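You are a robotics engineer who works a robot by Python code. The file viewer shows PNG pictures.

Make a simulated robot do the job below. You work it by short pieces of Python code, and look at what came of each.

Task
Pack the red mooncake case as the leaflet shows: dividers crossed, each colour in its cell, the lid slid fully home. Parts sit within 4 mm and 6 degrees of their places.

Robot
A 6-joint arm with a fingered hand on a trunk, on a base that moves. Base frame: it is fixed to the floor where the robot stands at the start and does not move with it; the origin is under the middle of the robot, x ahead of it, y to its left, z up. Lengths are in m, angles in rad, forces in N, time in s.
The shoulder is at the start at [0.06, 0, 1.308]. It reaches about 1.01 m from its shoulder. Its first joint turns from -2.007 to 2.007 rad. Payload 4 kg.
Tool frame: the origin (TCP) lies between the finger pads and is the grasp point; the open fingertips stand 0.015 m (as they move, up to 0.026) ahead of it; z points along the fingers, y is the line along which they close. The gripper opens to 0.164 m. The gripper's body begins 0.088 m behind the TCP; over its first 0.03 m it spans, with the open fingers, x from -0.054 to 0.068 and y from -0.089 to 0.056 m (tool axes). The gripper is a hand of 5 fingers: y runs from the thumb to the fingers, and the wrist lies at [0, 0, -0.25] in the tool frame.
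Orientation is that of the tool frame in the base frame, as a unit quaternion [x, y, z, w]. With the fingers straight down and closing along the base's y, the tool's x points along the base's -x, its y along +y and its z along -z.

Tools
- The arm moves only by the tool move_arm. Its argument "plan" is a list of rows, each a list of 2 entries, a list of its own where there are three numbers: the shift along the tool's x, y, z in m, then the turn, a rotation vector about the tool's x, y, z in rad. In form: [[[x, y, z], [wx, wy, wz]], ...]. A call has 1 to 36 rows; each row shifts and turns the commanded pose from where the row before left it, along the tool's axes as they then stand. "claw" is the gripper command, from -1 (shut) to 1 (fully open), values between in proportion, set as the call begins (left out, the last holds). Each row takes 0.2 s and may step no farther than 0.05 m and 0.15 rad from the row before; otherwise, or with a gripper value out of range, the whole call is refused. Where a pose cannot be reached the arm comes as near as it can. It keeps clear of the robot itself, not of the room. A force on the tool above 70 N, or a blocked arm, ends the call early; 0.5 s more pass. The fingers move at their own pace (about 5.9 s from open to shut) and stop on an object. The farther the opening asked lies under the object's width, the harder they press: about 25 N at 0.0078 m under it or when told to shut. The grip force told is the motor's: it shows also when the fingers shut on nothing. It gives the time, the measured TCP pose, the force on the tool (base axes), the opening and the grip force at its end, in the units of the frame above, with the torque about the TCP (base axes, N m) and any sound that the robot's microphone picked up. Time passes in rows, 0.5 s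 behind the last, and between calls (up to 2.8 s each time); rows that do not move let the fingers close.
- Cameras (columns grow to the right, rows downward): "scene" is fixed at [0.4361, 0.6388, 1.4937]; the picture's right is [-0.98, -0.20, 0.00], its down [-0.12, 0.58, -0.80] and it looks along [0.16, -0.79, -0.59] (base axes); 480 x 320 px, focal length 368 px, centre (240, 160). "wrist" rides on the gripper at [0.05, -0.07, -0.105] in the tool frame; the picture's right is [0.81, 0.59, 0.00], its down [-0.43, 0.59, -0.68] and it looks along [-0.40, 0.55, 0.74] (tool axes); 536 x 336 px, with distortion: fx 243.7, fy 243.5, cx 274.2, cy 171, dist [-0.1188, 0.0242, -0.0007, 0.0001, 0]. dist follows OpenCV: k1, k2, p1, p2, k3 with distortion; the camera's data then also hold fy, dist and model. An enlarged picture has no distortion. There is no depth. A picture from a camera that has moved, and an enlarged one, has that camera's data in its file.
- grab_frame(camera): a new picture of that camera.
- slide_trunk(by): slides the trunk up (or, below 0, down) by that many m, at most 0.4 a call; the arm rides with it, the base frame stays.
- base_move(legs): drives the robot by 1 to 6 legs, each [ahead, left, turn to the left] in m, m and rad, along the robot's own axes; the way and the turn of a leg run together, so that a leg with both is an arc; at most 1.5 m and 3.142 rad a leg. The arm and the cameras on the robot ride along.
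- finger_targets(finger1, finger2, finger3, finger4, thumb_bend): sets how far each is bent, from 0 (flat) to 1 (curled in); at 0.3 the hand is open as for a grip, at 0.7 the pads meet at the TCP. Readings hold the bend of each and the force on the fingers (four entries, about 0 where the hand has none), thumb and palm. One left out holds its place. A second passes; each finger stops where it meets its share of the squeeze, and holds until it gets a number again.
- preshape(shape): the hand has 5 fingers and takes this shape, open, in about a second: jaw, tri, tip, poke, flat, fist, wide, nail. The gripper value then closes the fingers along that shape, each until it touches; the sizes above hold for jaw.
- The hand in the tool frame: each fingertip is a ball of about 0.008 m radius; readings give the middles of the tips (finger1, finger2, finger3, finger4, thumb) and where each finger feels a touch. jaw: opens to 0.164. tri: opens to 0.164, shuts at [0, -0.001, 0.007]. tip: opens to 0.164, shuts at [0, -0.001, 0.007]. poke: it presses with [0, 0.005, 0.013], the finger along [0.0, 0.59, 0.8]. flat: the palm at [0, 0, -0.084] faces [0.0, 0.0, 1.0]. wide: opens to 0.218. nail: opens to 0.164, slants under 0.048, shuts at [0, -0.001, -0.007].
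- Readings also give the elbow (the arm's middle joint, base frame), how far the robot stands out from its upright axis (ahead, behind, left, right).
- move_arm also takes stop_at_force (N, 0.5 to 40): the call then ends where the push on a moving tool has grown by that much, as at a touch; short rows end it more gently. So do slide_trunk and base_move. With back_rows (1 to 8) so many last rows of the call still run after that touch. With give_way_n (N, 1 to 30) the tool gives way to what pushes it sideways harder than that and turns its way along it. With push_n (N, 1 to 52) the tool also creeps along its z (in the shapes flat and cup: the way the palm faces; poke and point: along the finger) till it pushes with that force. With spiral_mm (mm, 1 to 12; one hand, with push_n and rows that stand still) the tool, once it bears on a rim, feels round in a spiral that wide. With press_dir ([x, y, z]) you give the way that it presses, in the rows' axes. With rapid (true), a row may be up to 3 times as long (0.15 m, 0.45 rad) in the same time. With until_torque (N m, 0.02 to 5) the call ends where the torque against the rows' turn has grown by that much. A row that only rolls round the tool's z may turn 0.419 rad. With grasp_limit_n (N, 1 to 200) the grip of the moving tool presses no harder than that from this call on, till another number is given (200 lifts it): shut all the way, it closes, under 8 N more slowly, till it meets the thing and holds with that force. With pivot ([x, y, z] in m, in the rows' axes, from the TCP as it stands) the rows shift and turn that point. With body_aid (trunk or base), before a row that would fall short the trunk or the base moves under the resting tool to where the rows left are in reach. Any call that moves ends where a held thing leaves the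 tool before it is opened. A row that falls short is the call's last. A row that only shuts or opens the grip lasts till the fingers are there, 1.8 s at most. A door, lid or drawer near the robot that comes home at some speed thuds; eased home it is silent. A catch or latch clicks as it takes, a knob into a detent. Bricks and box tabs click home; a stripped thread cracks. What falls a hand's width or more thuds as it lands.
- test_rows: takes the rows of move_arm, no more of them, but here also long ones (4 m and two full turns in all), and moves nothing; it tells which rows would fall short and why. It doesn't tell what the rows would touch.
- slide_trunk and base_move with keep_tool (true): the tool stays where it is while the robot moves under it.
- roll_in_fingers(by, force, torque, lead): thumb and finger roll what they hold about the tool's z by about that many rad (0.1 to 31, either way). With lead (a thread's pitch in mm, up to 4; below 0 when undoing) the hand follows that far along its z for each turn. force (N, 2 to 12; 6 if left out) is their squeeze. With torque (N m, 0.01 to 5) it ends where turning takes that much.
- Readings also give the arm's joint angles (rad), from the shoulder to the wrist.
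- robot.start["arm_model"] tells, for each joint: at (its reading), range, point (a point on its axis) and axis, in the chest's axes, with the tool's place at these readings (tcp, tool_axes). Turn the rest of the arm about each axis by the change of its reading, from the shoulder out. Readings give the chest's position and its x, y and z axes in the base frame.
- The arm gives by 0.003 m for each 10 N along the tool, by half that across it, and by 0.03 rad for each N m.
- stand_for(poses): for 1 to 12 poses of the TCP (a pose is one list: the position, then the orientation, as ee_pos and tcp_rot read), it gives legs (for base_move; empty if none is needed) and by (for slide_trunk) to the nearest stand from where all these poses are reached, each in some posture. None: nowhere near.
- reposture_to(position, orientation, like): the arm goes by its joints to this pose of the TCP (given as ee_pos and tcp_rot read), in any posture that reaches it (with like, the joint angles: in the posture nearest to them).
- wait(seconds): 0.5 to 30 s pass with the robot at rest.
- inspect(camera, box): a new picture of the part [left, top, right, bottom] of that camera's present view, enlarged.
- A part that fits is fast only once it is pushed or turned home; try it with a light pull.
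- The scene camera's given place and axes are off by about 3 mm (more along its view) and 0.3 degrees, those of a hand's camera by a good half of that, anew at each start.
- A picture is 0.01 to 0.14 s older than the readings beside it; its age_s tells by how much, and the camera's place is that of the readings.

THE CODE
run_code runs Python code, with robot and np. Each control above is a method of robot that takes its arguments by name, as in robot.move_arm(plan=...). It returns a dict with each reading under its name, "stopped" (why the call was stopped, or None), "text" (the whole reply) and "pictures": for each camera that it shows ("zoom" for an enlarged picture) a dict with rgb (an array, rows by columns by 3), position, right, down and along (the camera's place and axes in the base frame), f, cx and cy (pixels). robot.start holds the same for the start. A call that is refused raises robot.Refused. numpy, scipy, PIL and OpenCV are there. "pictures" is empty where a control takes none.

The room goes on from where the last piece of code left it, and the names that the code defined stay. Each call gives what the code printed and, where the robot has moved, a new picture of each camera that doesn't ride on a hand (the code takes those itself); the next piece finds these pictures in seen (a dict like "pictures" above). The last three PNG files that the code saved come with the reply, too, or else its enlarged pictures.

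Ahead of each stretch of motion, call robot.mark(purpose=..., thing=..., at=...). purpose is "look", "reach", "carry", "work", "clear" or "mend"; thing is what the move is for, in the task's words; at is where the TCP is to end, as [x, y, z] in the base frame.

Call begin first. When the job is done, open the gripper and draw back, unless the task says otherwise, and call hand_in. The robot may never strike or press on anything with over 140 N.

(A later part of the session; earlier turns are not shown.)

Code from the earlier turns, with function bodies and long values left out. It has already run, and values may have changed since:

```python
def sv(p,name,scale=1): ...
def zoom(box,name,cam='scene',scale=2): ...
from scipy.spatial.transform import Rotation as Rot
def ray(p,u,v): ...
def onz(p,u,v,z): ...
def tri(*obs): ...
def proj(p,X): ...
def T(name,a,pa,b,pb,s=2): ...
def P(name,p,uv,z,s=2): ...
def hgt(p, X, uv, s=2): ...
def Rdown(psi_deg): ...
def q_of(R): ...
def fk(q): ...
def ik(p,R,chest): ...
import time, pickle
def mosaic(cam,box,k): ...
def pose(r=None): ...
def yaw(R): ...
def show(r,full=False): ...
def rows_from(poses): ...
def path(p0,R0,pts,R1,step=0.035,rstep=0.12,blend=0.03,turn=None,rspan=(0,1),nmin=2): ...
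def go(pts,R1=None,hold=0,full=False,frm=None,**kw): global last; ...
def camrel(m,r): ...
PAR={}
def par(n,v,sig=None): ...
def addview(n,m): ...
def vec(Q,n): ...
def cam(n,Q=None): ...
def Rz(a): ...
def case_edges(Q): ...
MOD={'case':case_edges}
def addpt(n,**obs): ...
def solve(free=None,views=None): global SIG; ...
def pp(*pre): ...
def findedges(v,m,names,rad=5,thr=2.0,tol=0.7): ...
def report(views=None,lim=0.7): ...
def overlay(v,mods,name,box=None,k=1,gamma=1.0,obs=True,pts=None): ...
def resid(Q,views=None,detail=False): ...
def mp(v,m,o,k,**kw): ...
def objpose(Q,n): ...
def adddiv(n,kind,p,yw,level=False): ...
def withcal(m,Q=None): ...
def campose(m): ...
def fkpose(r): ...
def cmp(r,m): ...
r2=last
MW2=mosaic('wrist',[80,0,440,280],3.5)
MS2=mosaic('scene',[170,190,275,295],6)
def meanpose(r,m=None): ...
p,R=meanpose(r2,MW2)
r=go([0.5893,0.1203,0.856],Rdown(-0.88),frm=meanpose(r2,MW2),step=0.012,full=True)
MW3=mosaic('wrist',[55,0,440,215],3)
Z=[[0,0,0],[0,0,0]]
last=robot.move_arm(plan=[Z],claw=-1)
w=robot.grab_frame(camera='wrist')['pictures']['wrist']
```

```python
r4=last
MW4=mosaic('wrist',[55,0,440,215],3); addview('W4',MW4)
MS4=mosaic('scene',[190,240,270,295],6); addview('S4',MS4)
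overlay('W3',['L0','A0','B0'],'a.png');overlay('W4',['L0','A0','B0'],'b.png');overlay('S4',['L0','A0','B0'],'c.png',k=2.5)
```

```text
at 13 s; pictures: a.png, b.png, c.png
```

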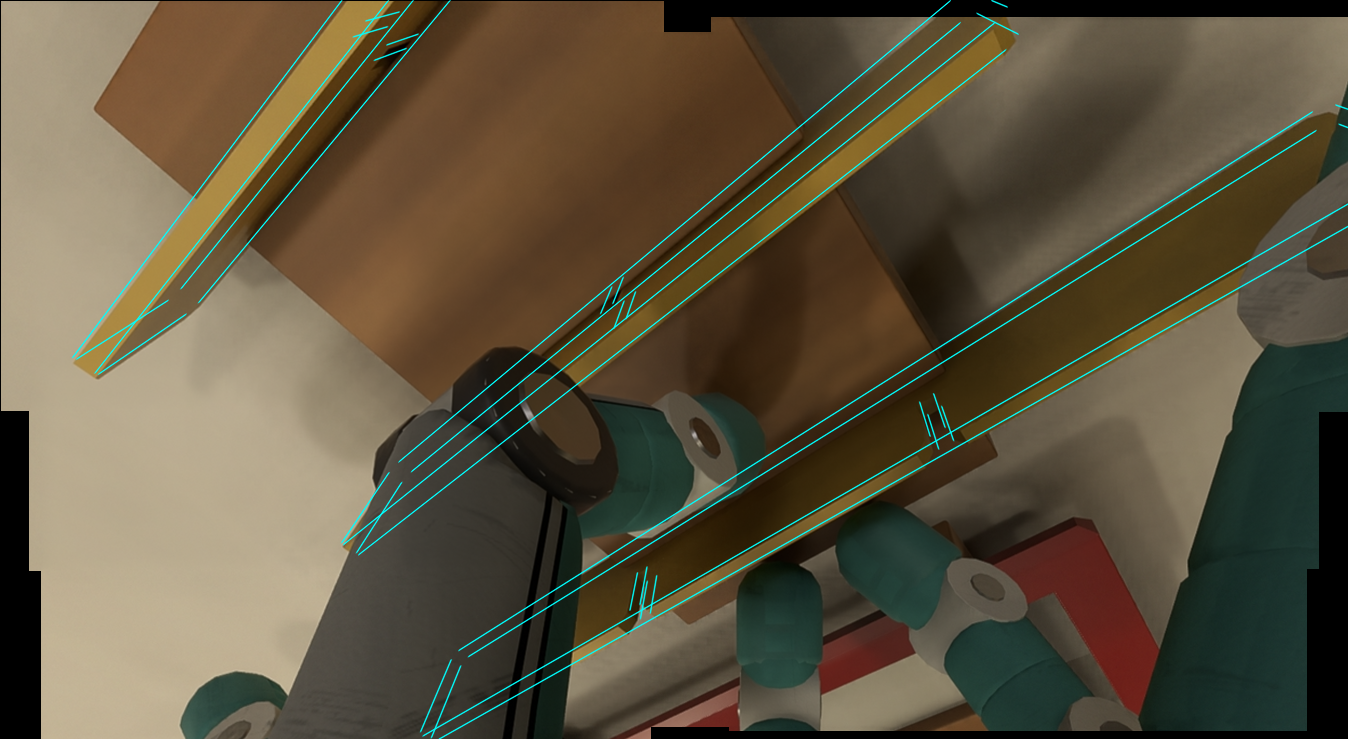

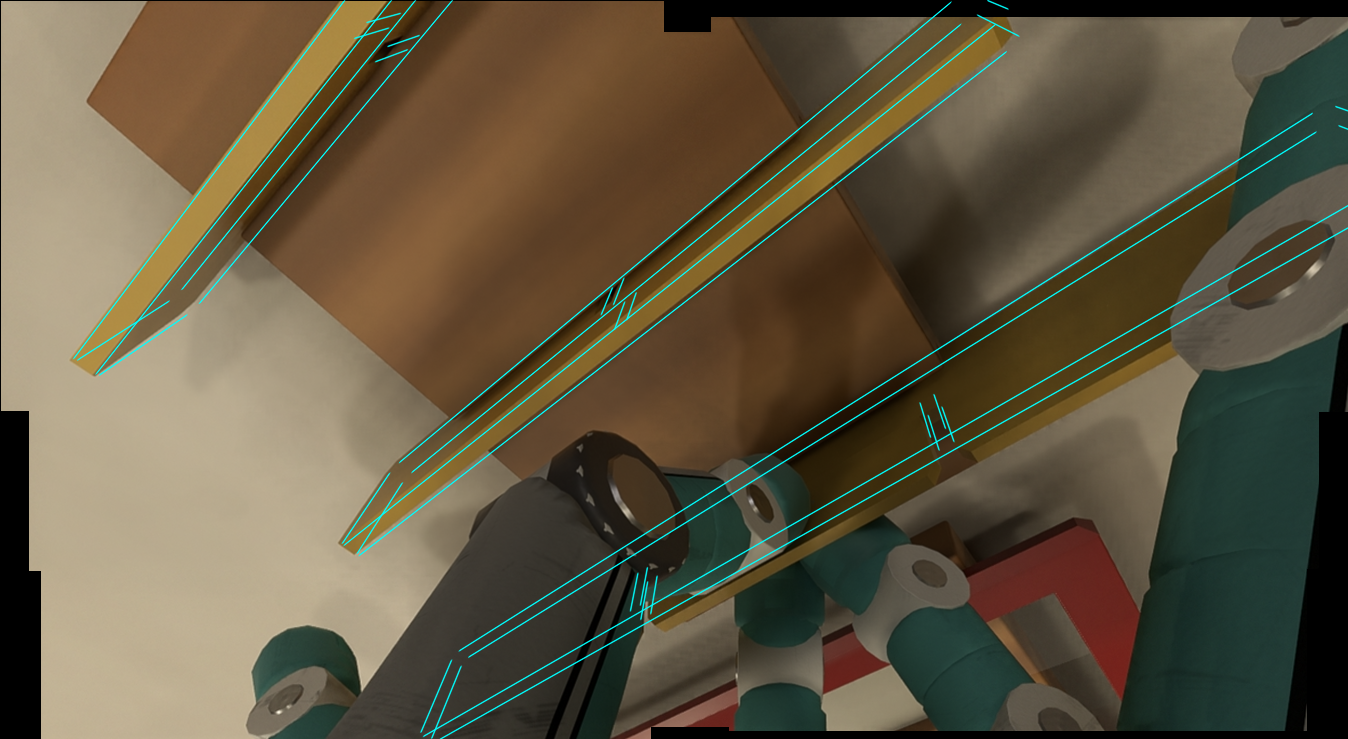

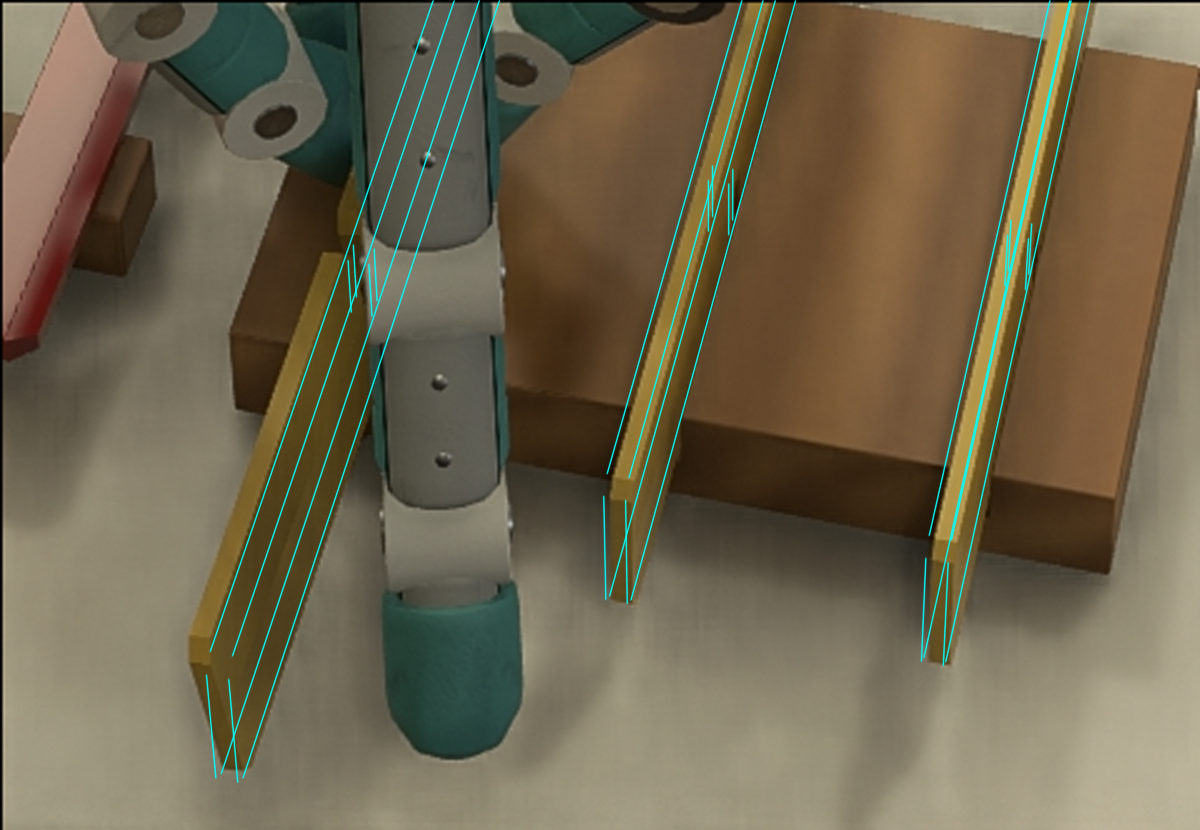

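```python
addpt('rmm',W3=(94,109));addpt('rpp',W3=(998,456));addpt('rpm',W3=(688,625))
solve(lambda k:k.startswith('W3'),['W3'])
findedges('W3','L0',[('topb',0.38,0.63,0.7,0.85),('topf',0.38,0.63,0.7,0.85),('botf',0.8,0.98)],3)
findedges('W3','B0',[('topb',0.45,0.95),('topf',0.45,0.95)],3)
findedges('W3','A0',[('topb',0.02,0.45),('topf',0.02,0.45),'endMb'],3)
solve();report();pp('W3');pp('L0')
def own(*pre): return lambda k:k.startswith(tuple(p+'_' for p in pre))
for i in range(3): PAR[f'W4_t{i}']=PAR[f'W3_t{i}'];PAR[f'W4_r{i}']=PAR[f'W3_r{i}']
adddiv('L4','L',[0.591,0.1203,0.857],-0.015)
mp('S4','L4',(0,0),2.5,topb1=(189,635),topf1=(211,638),endPb0=(188,661),endPf0=(210,665),endPb1=(224,768),endPf1=(247,771))
solve(own('L4'),['S4']);pp('L4')
overlay('W4',[],'a.png',box=(880,370,1020,510),k=5,gamma=0.6)
overlay('W3',['L0'],'b.png',box=(870,360,1010,500),k=5,gamma=0.6)
```

```text
cost 0.7 n 12
cost 49.8 n 2519
W3_t0=0.0000(0.5)  W3_r0=-0.0001(0.9)  W3_t1=-0.0004(0.5)  W3_r1=0.0000(0.8)  W3_t2=-0.0001(0.4)  W3_r2=0.0004(0.7)
L0_p0=0.5884(1.1)  L0_p1=0.1200(1.1)  L0_p2=0.8558(1.8)  L0_r0=-0.0000(0.1)  L0_r1=0.0021(3.9)  L0_r2=-0.0156(2.1)
cost 3.0 n 18
L4_p0=0.5880(6.0)  L4_p1=0.1262(9.3)  L4_p2=0.8693(15.7)  L4_r0=-0.0133(19.6)  L4_r1=0.1580(13.2)  L4_r2=-0.0250(51.2)
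at 13 s; pictures: a.png, b.png
```

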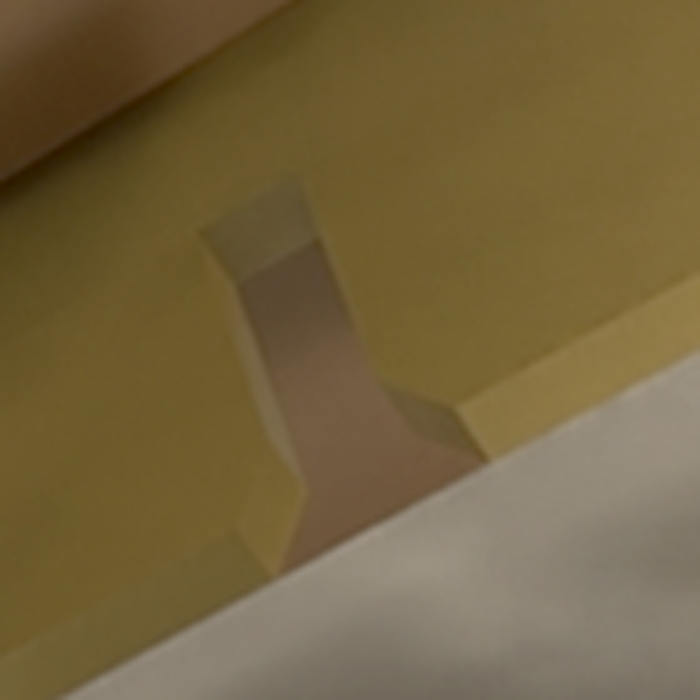

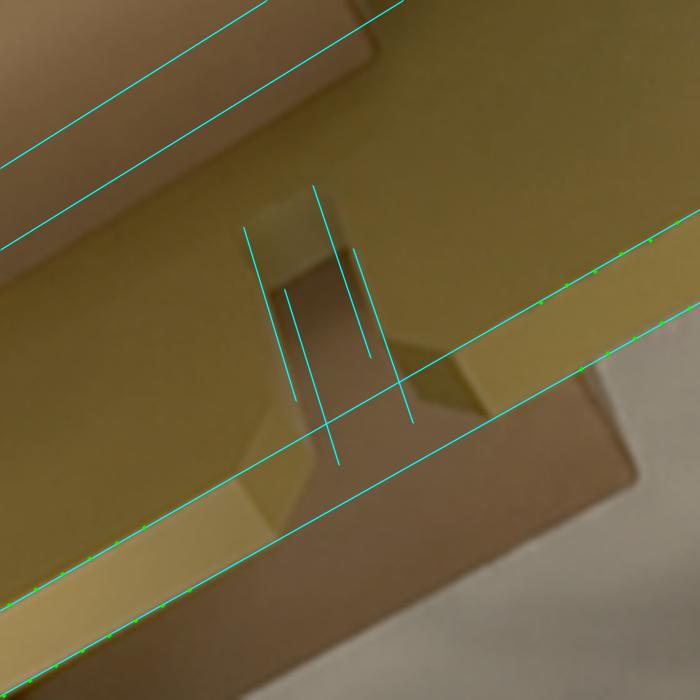

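```python
for n,v in dict(d_nm=0.004,d_nc=0.003,d_nd=0.0145,d_sd=0.0145,d_cb=0.002).items(): par(n,v,0.003)
def divmodel(n,kind):
    def f(Q):
        l,h,t,ch,nn,nw,nm,nc,nd,sd,cb=[Q['d_'+k] for k in(kind,'h','t','ch','n','nw','nm','nc','nd','sd','cb')];E={}
        for s,a in((-1,'f'),(1,'b')):
            E['top'+a]=[(s*t,-l+ch,0),(s*t,l-ch,0)];E['bot'+a]=[(s*t,-l+cb,-h),(s*t,l-cb,-h)]
            for u,b in((1,'P'),(-1,'M')):
                E['end'+b+a]=[(s*t,u*l,-ch),(s*t,u*l,-h+cb)]
                if kind=='L':
                    E['no'+b+a]=[(s*t,u*(nn+nw),-nc),(s*t,u*(nn+nw),-nd)];E['ni'+b+a]=[(s*t,u*(nn-nw),-nc),(s*t,u*(nn-nw),-nd)]
                else: E['n'+b+a]=[(s*t,u*nw,-h+sd),(s*t,u*nw,-h+nc)]
        for u,b in((1,'P'),(-1,'M')):
            if kind=='L':
                E['mo'+b]=[(-t,u*(nn+nm),0),(t,u*(nn+nm),0)];E['mi'+b]=[(-t,u*(nn-nm),0),(t,u*(nn-nm),0)]
            else: E['m'+b]=[(-t,u*nm,-h),(t,u*nm,-h)]
        o,R=objpose(Q,n);return {k:np.array(v)@R.T+o for k,v in E.items()}
    MOD[n]=f
def adddiv(n,kind,p,yw,level=False,r1=0):
    for i in range(3): par(f'{n}_p{i}',p[i],0.02)
    par(n+'_r0',0,1e-4 if level else 0.1);par(n+'_r1',r1,0.03 if level else 0.2);par(n+'_r2',yw,0.1);divmodel(n,kind)
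for n,k in dict(L0='L',L4='L',A0='S',B0='S').items(): divmodel(n,k)
mp('W3','L0',(870,360),5,miP0=(238,477),miP1=(277,538),moP0=(454,352),moP1=(494,418),niPb1=(270,294),noPb1=(349,248),niPb0=(314,460))
mp('W4','L4',(880,370),5,miP0=(236,528),miP1=(274,577),moP0=(456,406),moP1=(491,461),niPb1=(237,285),noPb1=(320,238),niPf1=(200,231),niPb0=(305,488))
PAR.update(L4_p0=0.591,L4_p1=0.1203,L4_p2=0.857)
solve(own('L4'),['S4','W4'])
findedges('W4','L4',[('topb',0.37,0.63,0.7,0.83),('topf',0.37,0.63,0.7,0.83),('botf',0.76,0.92)],3)
findedges('S4','L4',[('topb',0.7,0.98),('topf',0.7,0.98),('botf',0.8,0.98)],2)
solve();report();pp('d_');pp('L4');pp('L0');pp('W4')
```

```text
cost 19.4 n 34
cost 67.9 n 2802
d_L=0.1057(0.3)  d_S=0.0668(0.2)  d_h=0.0277(0.3)  d_t=0.0015(0.0)  d_ch=0.0022(0.1)  d_n=0.0344(0.2)  d_nw=0.0017(0.1)  d_nm=0.0040(0.0)  d_nc=0.0030(0.1)  d_nd=0.0140(0.2)  d_sd=0.0145(3.0)  d_cb=0.0021(0.3)
L4_p0=0.5910(1.1)  L4_p1=0.1197(1.2)  L4_p2=0.8582(2.0)  L4_r0=0.0015(5.0)  L4_r1=0.1621(5.7)  L4_r2=-0.0183(3.9)
L0_p0=0.5884(1.0)  L0_p1=0.1198(1.0)  L0_p2=0.8558(1.8)  L0_r0=-0.0000(0.1)  L0_r1=0.0033(4.4)  L0_r2=-0.0156(2.0)
W4_t0=0.0001(0.5)  W4_r0=-0.0001(1.0)  W4_t1=-0.0001(0.4)  W4_r1=0.0003(1.0)  W4_t2=0.0000(0.7)  W4_r2=-0.0004(1.0)
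at 13 s; pictures: none, as the robot has not moved
```

```python
last=robot.finger_targets(finger1=0.43,finger4=0.43);show(last,True)
w=robot.grab_frame(camera='wrist')['pictures']['wrist']; sv(w,'a.png',2)
z=zoom([180,225,265,295],'b.png')
```

```text
t 14.1 p [0.5888 0.1195 0.8548] psi -1.30 zax [ 0.0028 -0.0029 -1.    ] F [0.6, -0.1, -0.3] T [-0.01, 0.0, 0.03] gap 0.081 ff 32.2 stopped None
  bend [0.24, 0.69, 0.69, 0.24, 0.72] forces [0.1, 19.5, 19.5, 0.0, 25.4, 0.0] 
  tips [[0.0914, -0.0302, 0.0041], [0.0061, 0.0072, 0.0072], [-0.0063, 0.0075, 0.0074], [-0.0923, -0.03, 0.004], [-0.0005, -0.0048, 0.0049]] 
  q [-0.223, 1.04, 0.0, 1.639, -0.01, 0.461, 0.253]
  extra {'mean force': [-0.47, -0.07, -0.22], 'touch': [None, [0.004, 0.0036, 0.0072], [-0.0042, 0.0035, 0.0071], None, [0.0005, -0.0006, 0.0057]]}
at 14 s; pictures: scene, a.png, b.png
```

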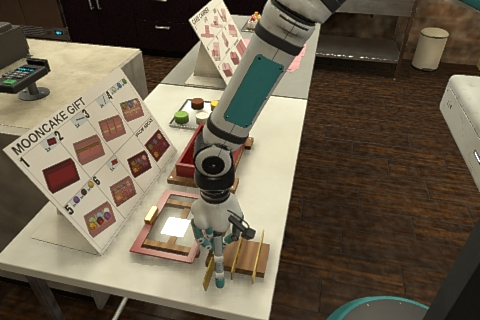

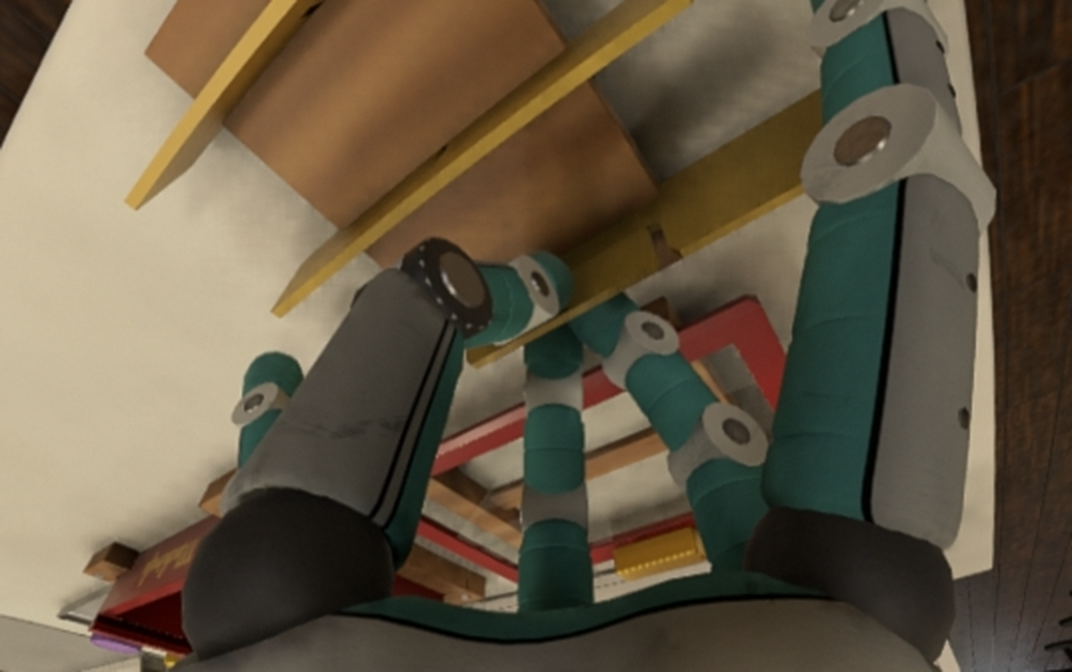

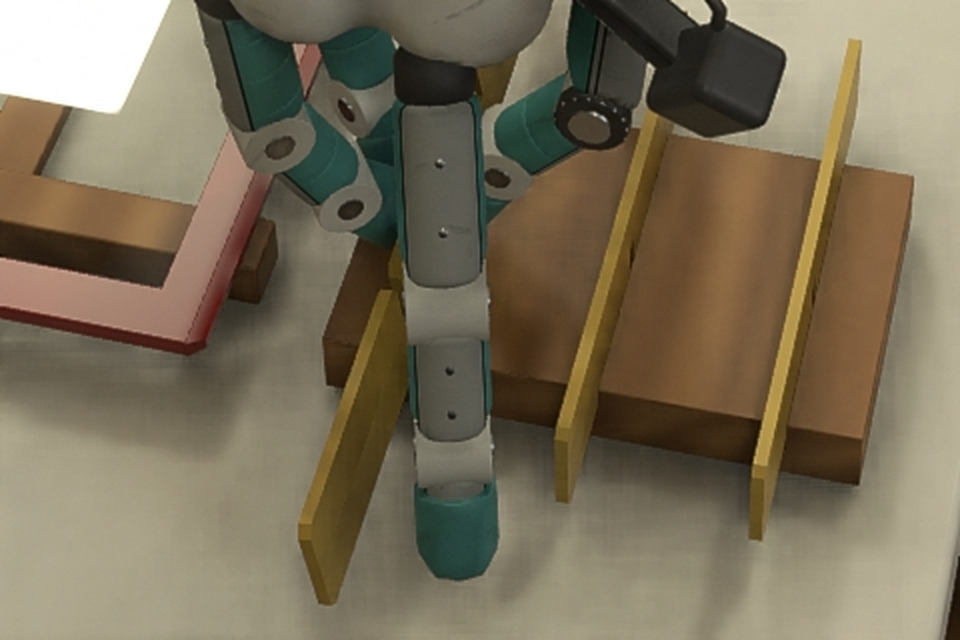

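```python
def about(p,R,c,rv):
    Q=Rot.from_rotvec(rv).as_matrix(); return np.array(c)+Q@(p-np.array(c)),Q@R
def run(poses,hold=0,full=False,**kw):
    global last
    last=robot.move_arm(plan=rows_from(poses)+[Z]*hold,**kw);show(last,full);return last
robot.mark(purpose='carry',thing='long divider',at=[0.687,-0.221,0.854])
p,R=meanpose(last,MW4)
ps=[(p,R)]
for a,dz in((0.3,0),(0.7,0.0005),(1,0.002),(1,0.006),(1,0.012),(1,0.018),(1,0.022)):
    q,Q=about(p,R,[0.5872,0.12,0.834],[0,-0.16*a,0]);ps.append((q+[0,0,dz],Q))
run(ps,full=True)
w=robot.grab_frame(camera='wrist')['pictures']['wrist']; sv(w,'a.png',2);cmp(last,w)
z=zoom([180,205,280,295],'b.png')
```

```text
t 15.9 p [0.5841 0.1185 0.8786] psi -1.16 zax [ 0.1565  0.0027 -0.9877] F [0.4, 0.4, -0.4] T [-0.03, 0.02, 0.02] gap 0.0778 ff 32.5 stopped None
  bend [0.26, 0.69, 0.69, 0.27, 0.72] forces [0.1, 19.8, 19.9, 0.1, 25.3, 0.1] 
  tips [[0.0891, -0.029, 0.0066], [0.0061, 0.0072, 0.0072], [-0.0063, 0.0075, 0.0074], [-0.0891, -0.03, 0.0058], [-0.0005, -0.0048, 0.0049]] 
  q [-0.237, 0.935, 0.0, 1.813, -0.15, 0.241, 0.401]
  extra {'touch': [None, [0.0042, 0.0045, 0.0059], [-0.0042, 0.0035, 0.0067], None, [-0.0005, -0.0011, 0.0068]], "joints allow a turn about the tool's z of": [2.618, -3.316]}
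    read [0.5841 0.1185 0.8786] psi -1.16 [ 0.1565  0.0027 -0.9877]
    cam [0.5832 0.119  0.878 ] psi -1.21 [ 0.1546  0.0008 -0.988 ]
    fk [0.5849 0.1191 0.88  ] psi -1.21 [ 0.1573 -0.0004 -0.9876]
at 16 s; pictures: scene, a.png, b.png
```

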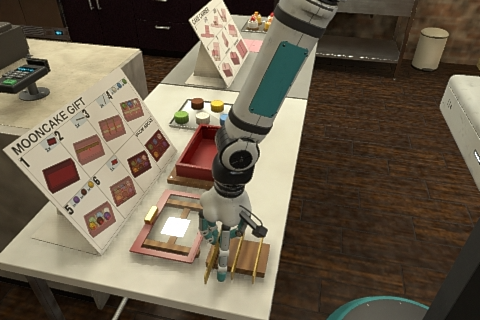

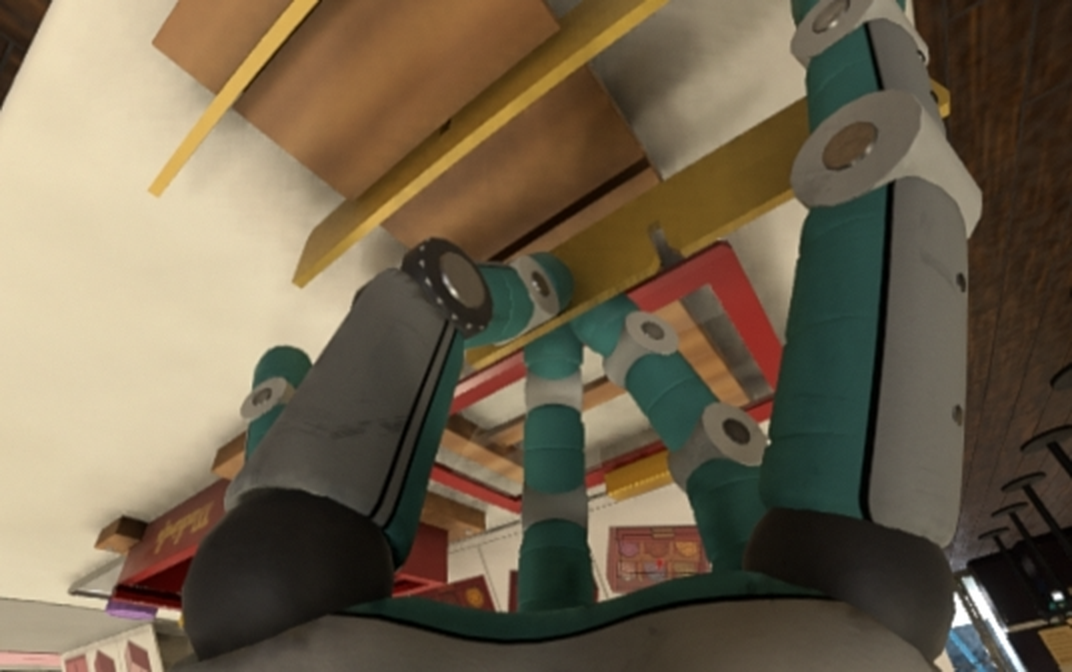

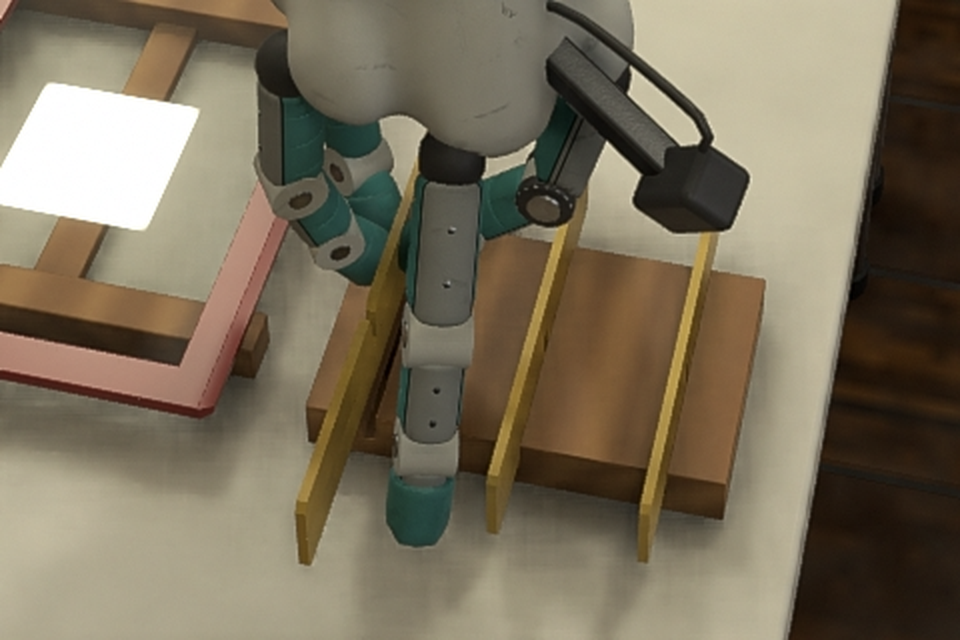

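```python
r5=last
MW5=mosaic('wrist',[70,0,490,215],3); addview('W5',MW5)
MS5=mosaic('scene',[190,200,275,295],6); addview('S5',MS5)
def carry_obj(src,v0,v1):
    a,b=cam(v0),cam(v1);Ra=np.stack([a[k] for k in('right','down','along')],1);Rb=np.stack([b[k] for k in('right','down','along')],1)
    o,R=objpose(PAR,src);return b['position']+Rb@Ra.T@(o-a['position']),Rb@Ra.T@R
def setobj(n,o,R):
    yw=np.arctan2(R[1,0]-R[0,1],R[0,0]+R[1,1]);rv=Rot.from_matrix(Rz(-yw)@R).as_rotvec()
    for i in range(3): PAR[f'{n}_p{i}']=o[i]
    PAR.update({n+'_r0':rv[0],n+'_r1':rv[1],n+'_r2':yw})
o,R=carry_obj('L4','W4','W5');adddiv('L5','L',o,0);setobj('L5',o,R);pp('L5')
overlay('W5',['L5','A0','B0'],'a.png');overlay('S5',['L5','A0','B0'],'b.png',k=2)
```

```text
L5_p0=0.5853  L5_p1=0.1183  L5_p2=0.8807  L5_r0=0.0094  L5_r1=0.0096  L5_r2=-0.0193
at 16 s; pictures: a.png, b.png
```

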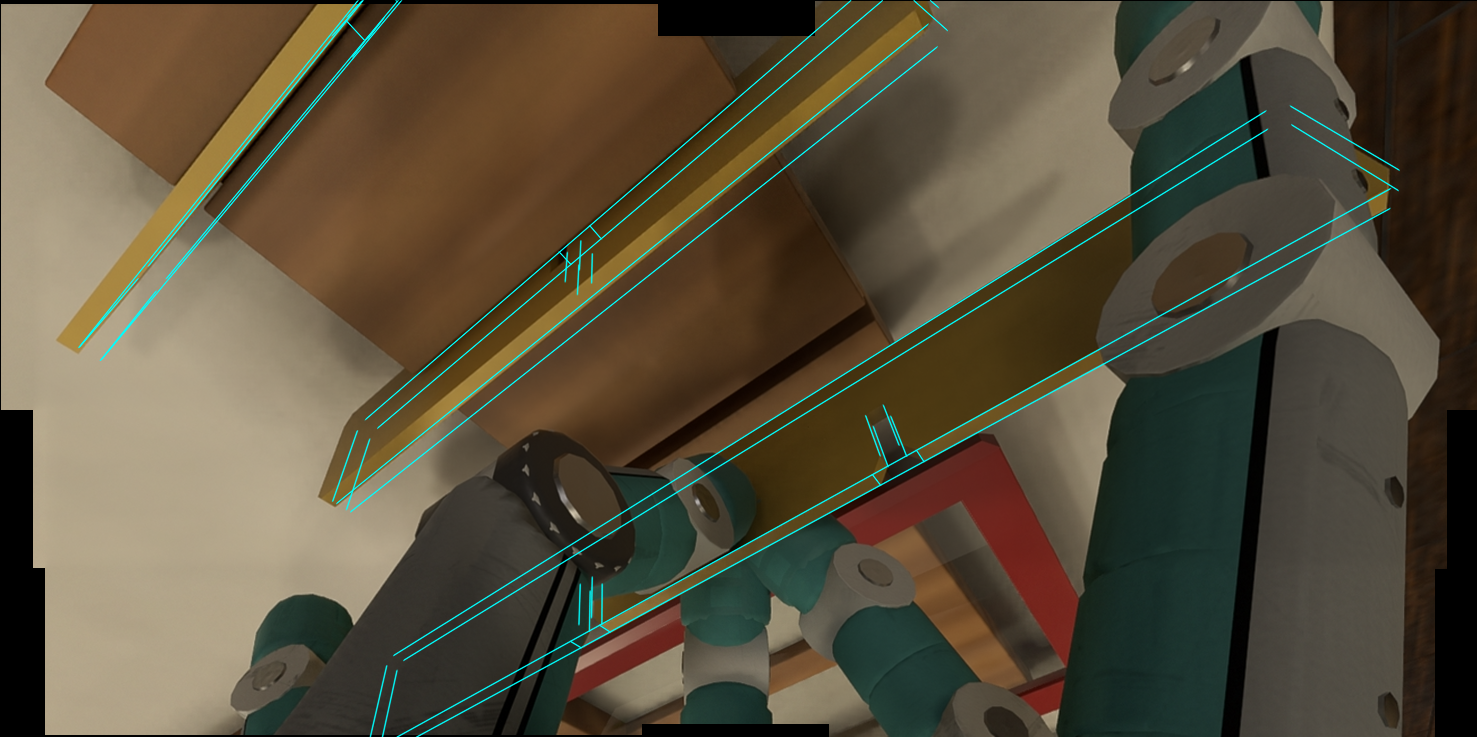

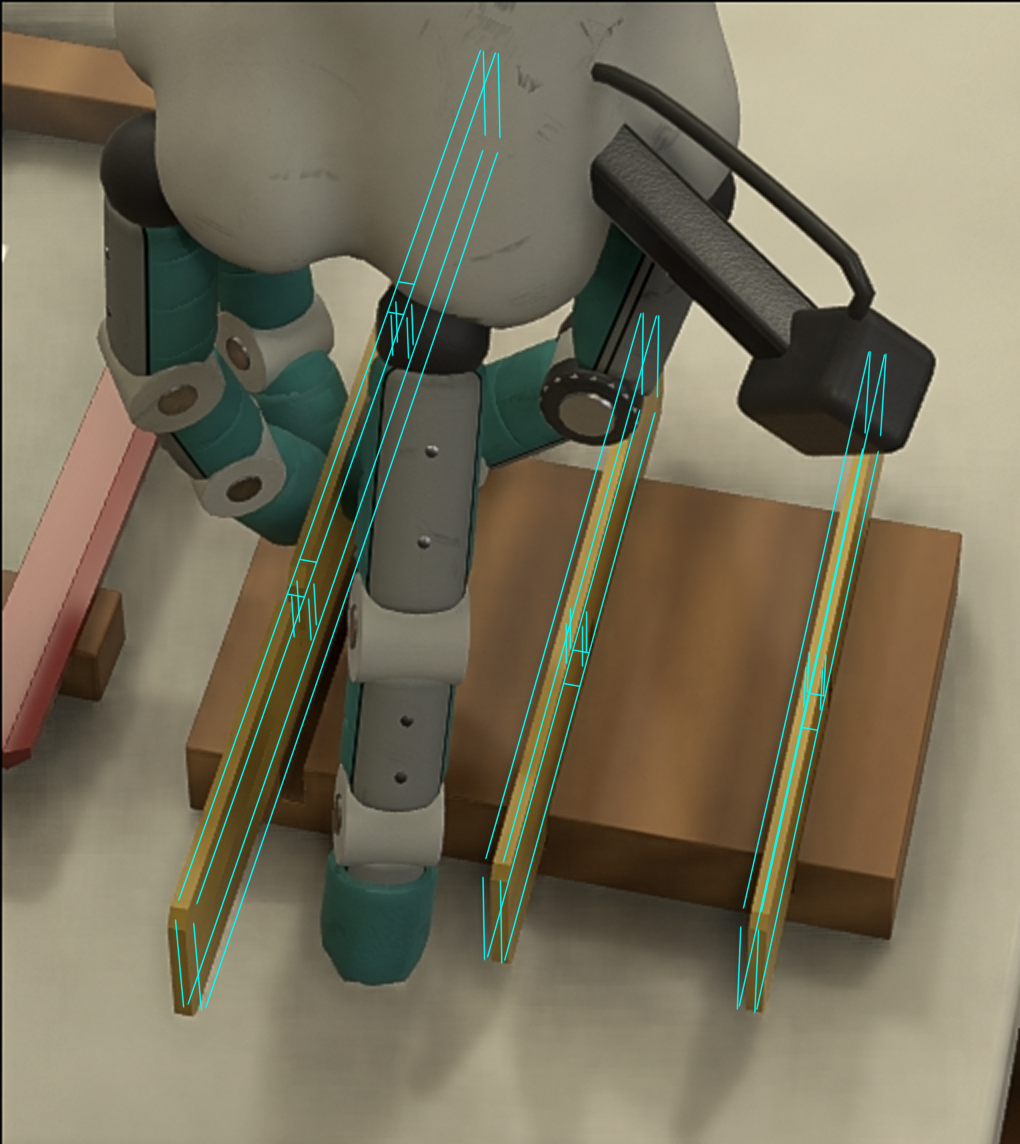

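```python
overlay('S0',[],'a.png',box=(370,970,490,1070),k=7,gamma=0.8)
overlay('W1',[],'b.png',box=(1070,110,1200,220),k=7,gamma=0.6)
overlay('W2',[],'c.png',box=(1000,470,1160,610),k=6,gamma=0.6)
c=cam('S0')
for n,uv in dict(a=(59,976),b=(276,609),wa=(127,957),wb=(307,636),wc=(552,676),wd=(411,1012),bev=(427,1046),bev2=(585,659)).items(): P(n,c,uv,0.8392,1)
pp('p_lpm')
```

```text
a [0.7815 0.1647 0.8392]
b [ 0.7761 -0.0468  0.8392]
wa [0.7605 0.1512 0.8392]
wb [ 0.7564 -0.0326  0.8392]
wc [ 0.6444 -0.0298  0.8392]
wd [0.6485 0.1541 0.8392]
bev [0.6382 0.1674 0.8392]
bev2 [ 0.6331 -0.0432  0.8392]
p_lpm0=0.7766(0.9)  p_lpm1=-0.0475(0.8)  p_lpm2=0.8382(1.9)
at 16 s; pictures: a.png, b.png, c.png
```

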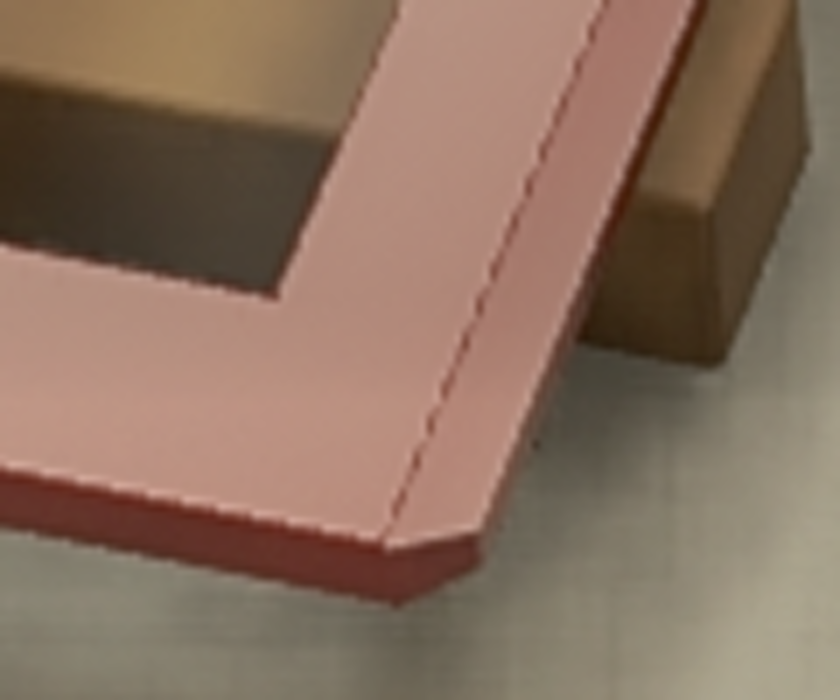

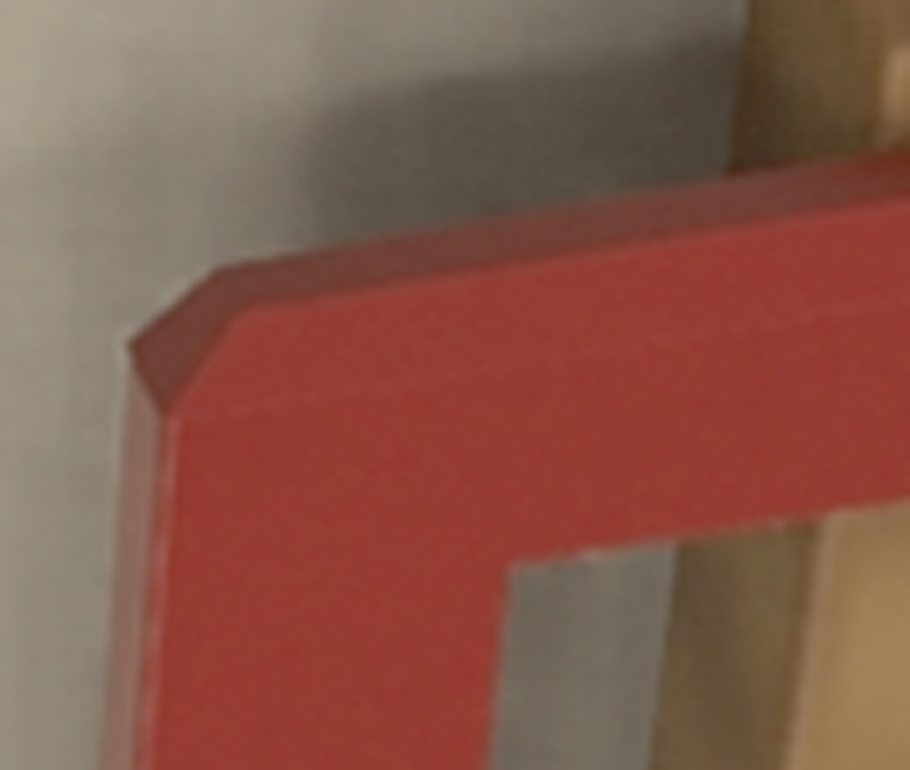

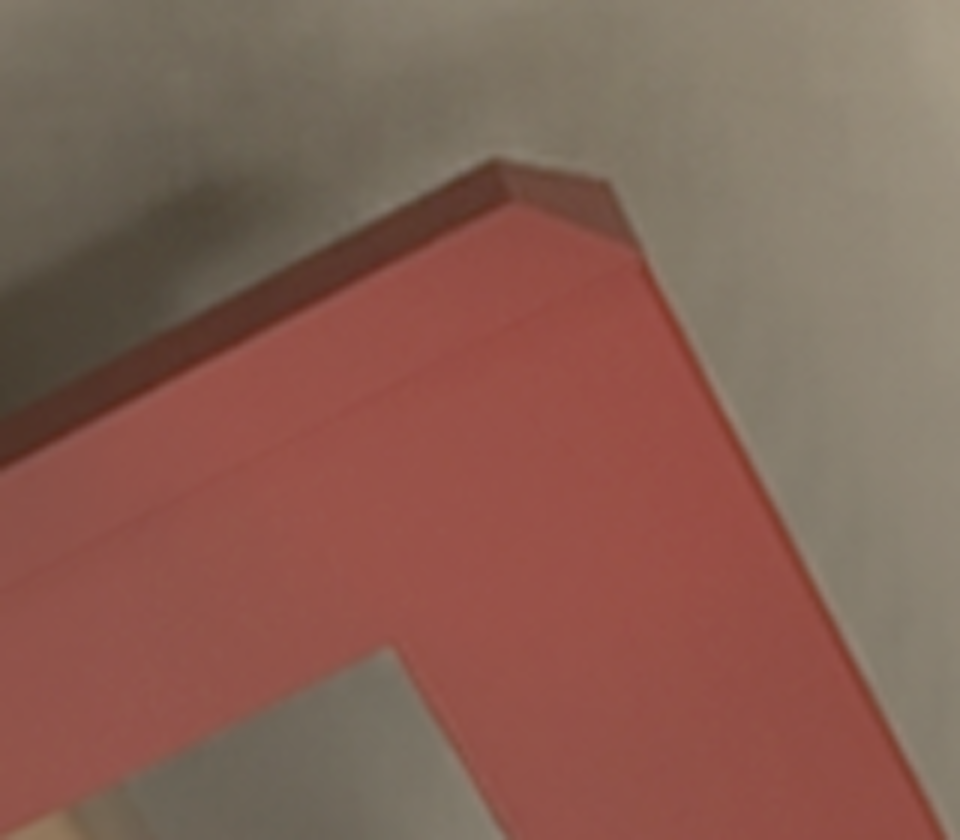

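```python
for n,v in dict(l_b=0.1058,l_a=0.1433,l_n=0.004,l_c=0.003,l_t=0.005,l_zt=0.001,l_zb=0.001,l_w0=0.020,l_w1=0.132,l_wb=0.092,l_h0=0.001,l_h1=0.017,l_hb=0.025,l_hh=0.018).items(): par(n,v,0.004)
def addlid(n,p,yw,level=False):
    for i in range(3): par(f'{n}_p{i}',p[i],0.03)
    par(n+'_r0',0,3e-4 if level else 0.2);par(n+'_r1',0,3e-4 if level else 0.2);par(n+'_r2',yw,0.2)
    def f(Q):
        b,a,ln,c,t,zt,zb,w0,w1,wb,h0,h1,hb,hh=[Q['l_'+k] for k in 'b a n c t zt zb w0 w1 wb h0 h1 hb hh'.split()]
        E={'tail':[(0,-b,0),(0,b,0)],'tailb':[(0,-b,-t),(0,b,-t)],'noset':[(a+ln,-b+c,-zt),(a+ln,b-c,-zt)],'noseb':[(a+ln,-b+c,-t+zb),(a+ln,b-c,-t+zb)],
           'win0':[(w0,-wb,0),(w0,wb,0)],'win1':[(w1,-wb,0),(w1,wb,0)],'ht0':[(h0,-hb,hh),(h0,hb,hh)],'ht1':[(h1,-hb,hh),(h1,hb,hh)],'hb1':[(h1,-hb,0),(h1,hb,0)]}
        for s,k in((1,'P'),(-1,'M')):
            E['side'+k]=[(0,s*b,0),(a,s*b,0)];E['sideb'+k]=[(0,s*b,-t),(a,s*b,-t)];E['win'+k]=[(w0,s*wb,0),(w1,s*wb,0)];E['he'+k]=[(h0,s*hb,hh),(h1,s*hb,hh)]
        o,R=objpose(Q,n);return {k:np.array(v)@R.T+o for k,v in E.items()}
    MOD[n]=f
addlid('D0',[0.779,0.0585,0.8385],np.pi-0.024,True)
mp('S0','D0',(370,970),7,sideM1=(384,546),sidebM1=(396,606),noset0=(480,532),noseb0=(482,568),winM1=(278,298))
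mp('W1','D0',(1070,110),7,sideP1=(168,420),sidebP1=(128,345),noset1=(243,316),noseb1=(218,268),winP1=(511,568))
mp('W2','D0',(1000,470),6,sideM1=(643,254),sidebM1=(609,181),noset0=(518,201),noseb0=(497,158),winM1=(390,646))
mp('S0','D0',(0,0),1,tail0=(59,976),tail1=(276,609),winM0=(127,957),winP0=(307,636),winP1=(552,676))
solve(own('D0','l'))
findedges('S0','D0',['tail','sideP','sideM','sidebM','winM','winP','win1','noseb'],2)
findedges('W1','D0',[('noseb',0.65,0.98),('win1',0.75,0.98),'winP',('tail',0.75,0.98),('win0',0.8,0.98)],2)
findedges('W0','D0',['tail','winP','sidebP'],2)
for v in('W2','W3','W4','W5'):
    for rad in (8 if v=='W5' else 4,2):
        findedges(v,'D0',[('sideM',0.5,0.98),('winM',0.55,0.98),('win1',0.01,0.2),('noseb',0.01,0.2)],rad,tol=0.8)
        solve(own(v),[v])
o,R=carry_obj('L4','W4','W5');setobj('L5',o,R)
mp('S5','L5',(0,0),2,topb1=(172,905),topf1=(189,908),endPb1=(175,1013),endPf1=(193,1016))
mp('W5','L5',(0,0),1,miM1=(610,632),miM0=(600,625))
for rad in(3,2):
    findedges('W5','L5',[('topb',0.37,0.63,0.7,0.83),('topf',0.37,0.63,0.7,0.83),('botf',0.55,0.9),'niPb','noPb','moP',('endPf',0.1,0.35)],rad)
    if rad==2: findedges('S5','L5',[('topb',0.4,0.62,0.7,0.98),('topf',0.45,0.62,0.7,0.98),('botf',0.8,0.98),'endPb'],2)
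    solve(own('L5'),['W5','S5'])
t=time.time();solve();print(time.time()-t);report();pp('d_');pp('L5');pp('l_');pp('D0');pp('W5');pp('c_','z0');pp('scene','wrist')
overlay('W5',['L5','D0'],'a.png');overlay('S5',['L5','D0'],'b.png',k=2)
```

```text
cost 66.3 n 2770
cost 3.2 n 524
cost 3.2 n 524
cost 10.7 n 506
cost 10.8 n 506
cost 9.3 n 243
cost 9.7 n 245
cost 3.4 n 76
cost 3.3 n 86
  none: W5 L5 endPf
cost 8.9 n 305
  none: W5 L5 endPf
cost 14.4 n 430
cost 107.6 n 4101
4.1318042278289795
   ('S0', 'D0', 'noseb') 8 mean -0.50 rms 1.04
d_L=0.1057(0.2)  d_S=0.0668(0.2)  d_h=0.0278(0.2)  d_t=0.0015(0.0)  d_ch=0.0022(0.1)  d_n=0.0344(0.1)  d_nw=0.0017(0.0)  d_nm=0.0040(0.0)  d_nc=0.0030(0.1)  d_nd=0.0141(0.1)  d_sd=0.0145(3.0)  d_cb=0.0021(0.2)
L5_p0=0.5866(1.0)  L5_p1=0.1189(1.0)  L5_p2=0.8797(1.7)  L5_r0=0.0087(2.7)  L5_r1=0.0063(4.3)  L5_r2=-0.0153(2.6)
l_b=0.1062(0.2)  l_a=0.1435(0.3)  l_n=0.0038(0.2)  l_c=0.0029(0.1)  l_t=0.0046(0.1)  l_zt=0.0010(0.3)  l_zb=0.0006(0.2)  l_w0=0.0206(0.2)  l_w1=0.1326(0.3)  l_wb=0.0921(0.2)  l_h0=0.0010(4.0)  l_h1=0.0170(4.0)  l_hb=0.0250(4.0)  l_hh=0.0180(4.0)
D0_p0=0.7793(0.9)  D0_p1=0.0580(0.9)  D0_p2=0.8377(1.7)  D0_r0=-0.0000(0.3)  D0_r1=0.0000(0.3)  D0_r2=3.1163(2.0)
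W5_t0=0.0012(0.5)  W5_r0=-0.0002(0.9)  W5_t1=0.0000(0.4)  W5_r1=0.0006(1.0)  W5_t2=0.0005(0.5)  W5_r2=-0.0003(0.9)
c_x=0.6888(0.6)  c_y=-0.2213(0.6)  c_yaw=-0.0255(2.0)  c_a=0.0764(0.2)  c_b=0.1109(0.2)  c_w=0.0087(0.1)  c_zt=0.8746(1.7)  c_zf=0.8626(1.7)  c_zg=0.8690(1.7)  c_gd=0.0049(0.1)  c_zfl=0.8290(20.0)  z0=0.8191(1.7)  c_sw=0.0020(0.1)  c_sd=0.0040(0.1)
scene_t0=-0.0023(1.9)  scene_r0=-0.0060(0.8)  scene_t1=0.0031(1.6)  scene_r1=0.0051(1.6)  scene_t2=-0.0016(2.3)  scene_r2=-0.0050(1.4)  wrist_t0=-0.0015(1.0)  wrist_r0=0.0011(0.8)  wrist_t1=0.0008(1.4)  wrist_r1=0.0045(1.4)  wrist_t2=0.0013(1.4)  wrist_r2=0.0023(1.5)
at 16 s; pictures: a.png, b.png
```

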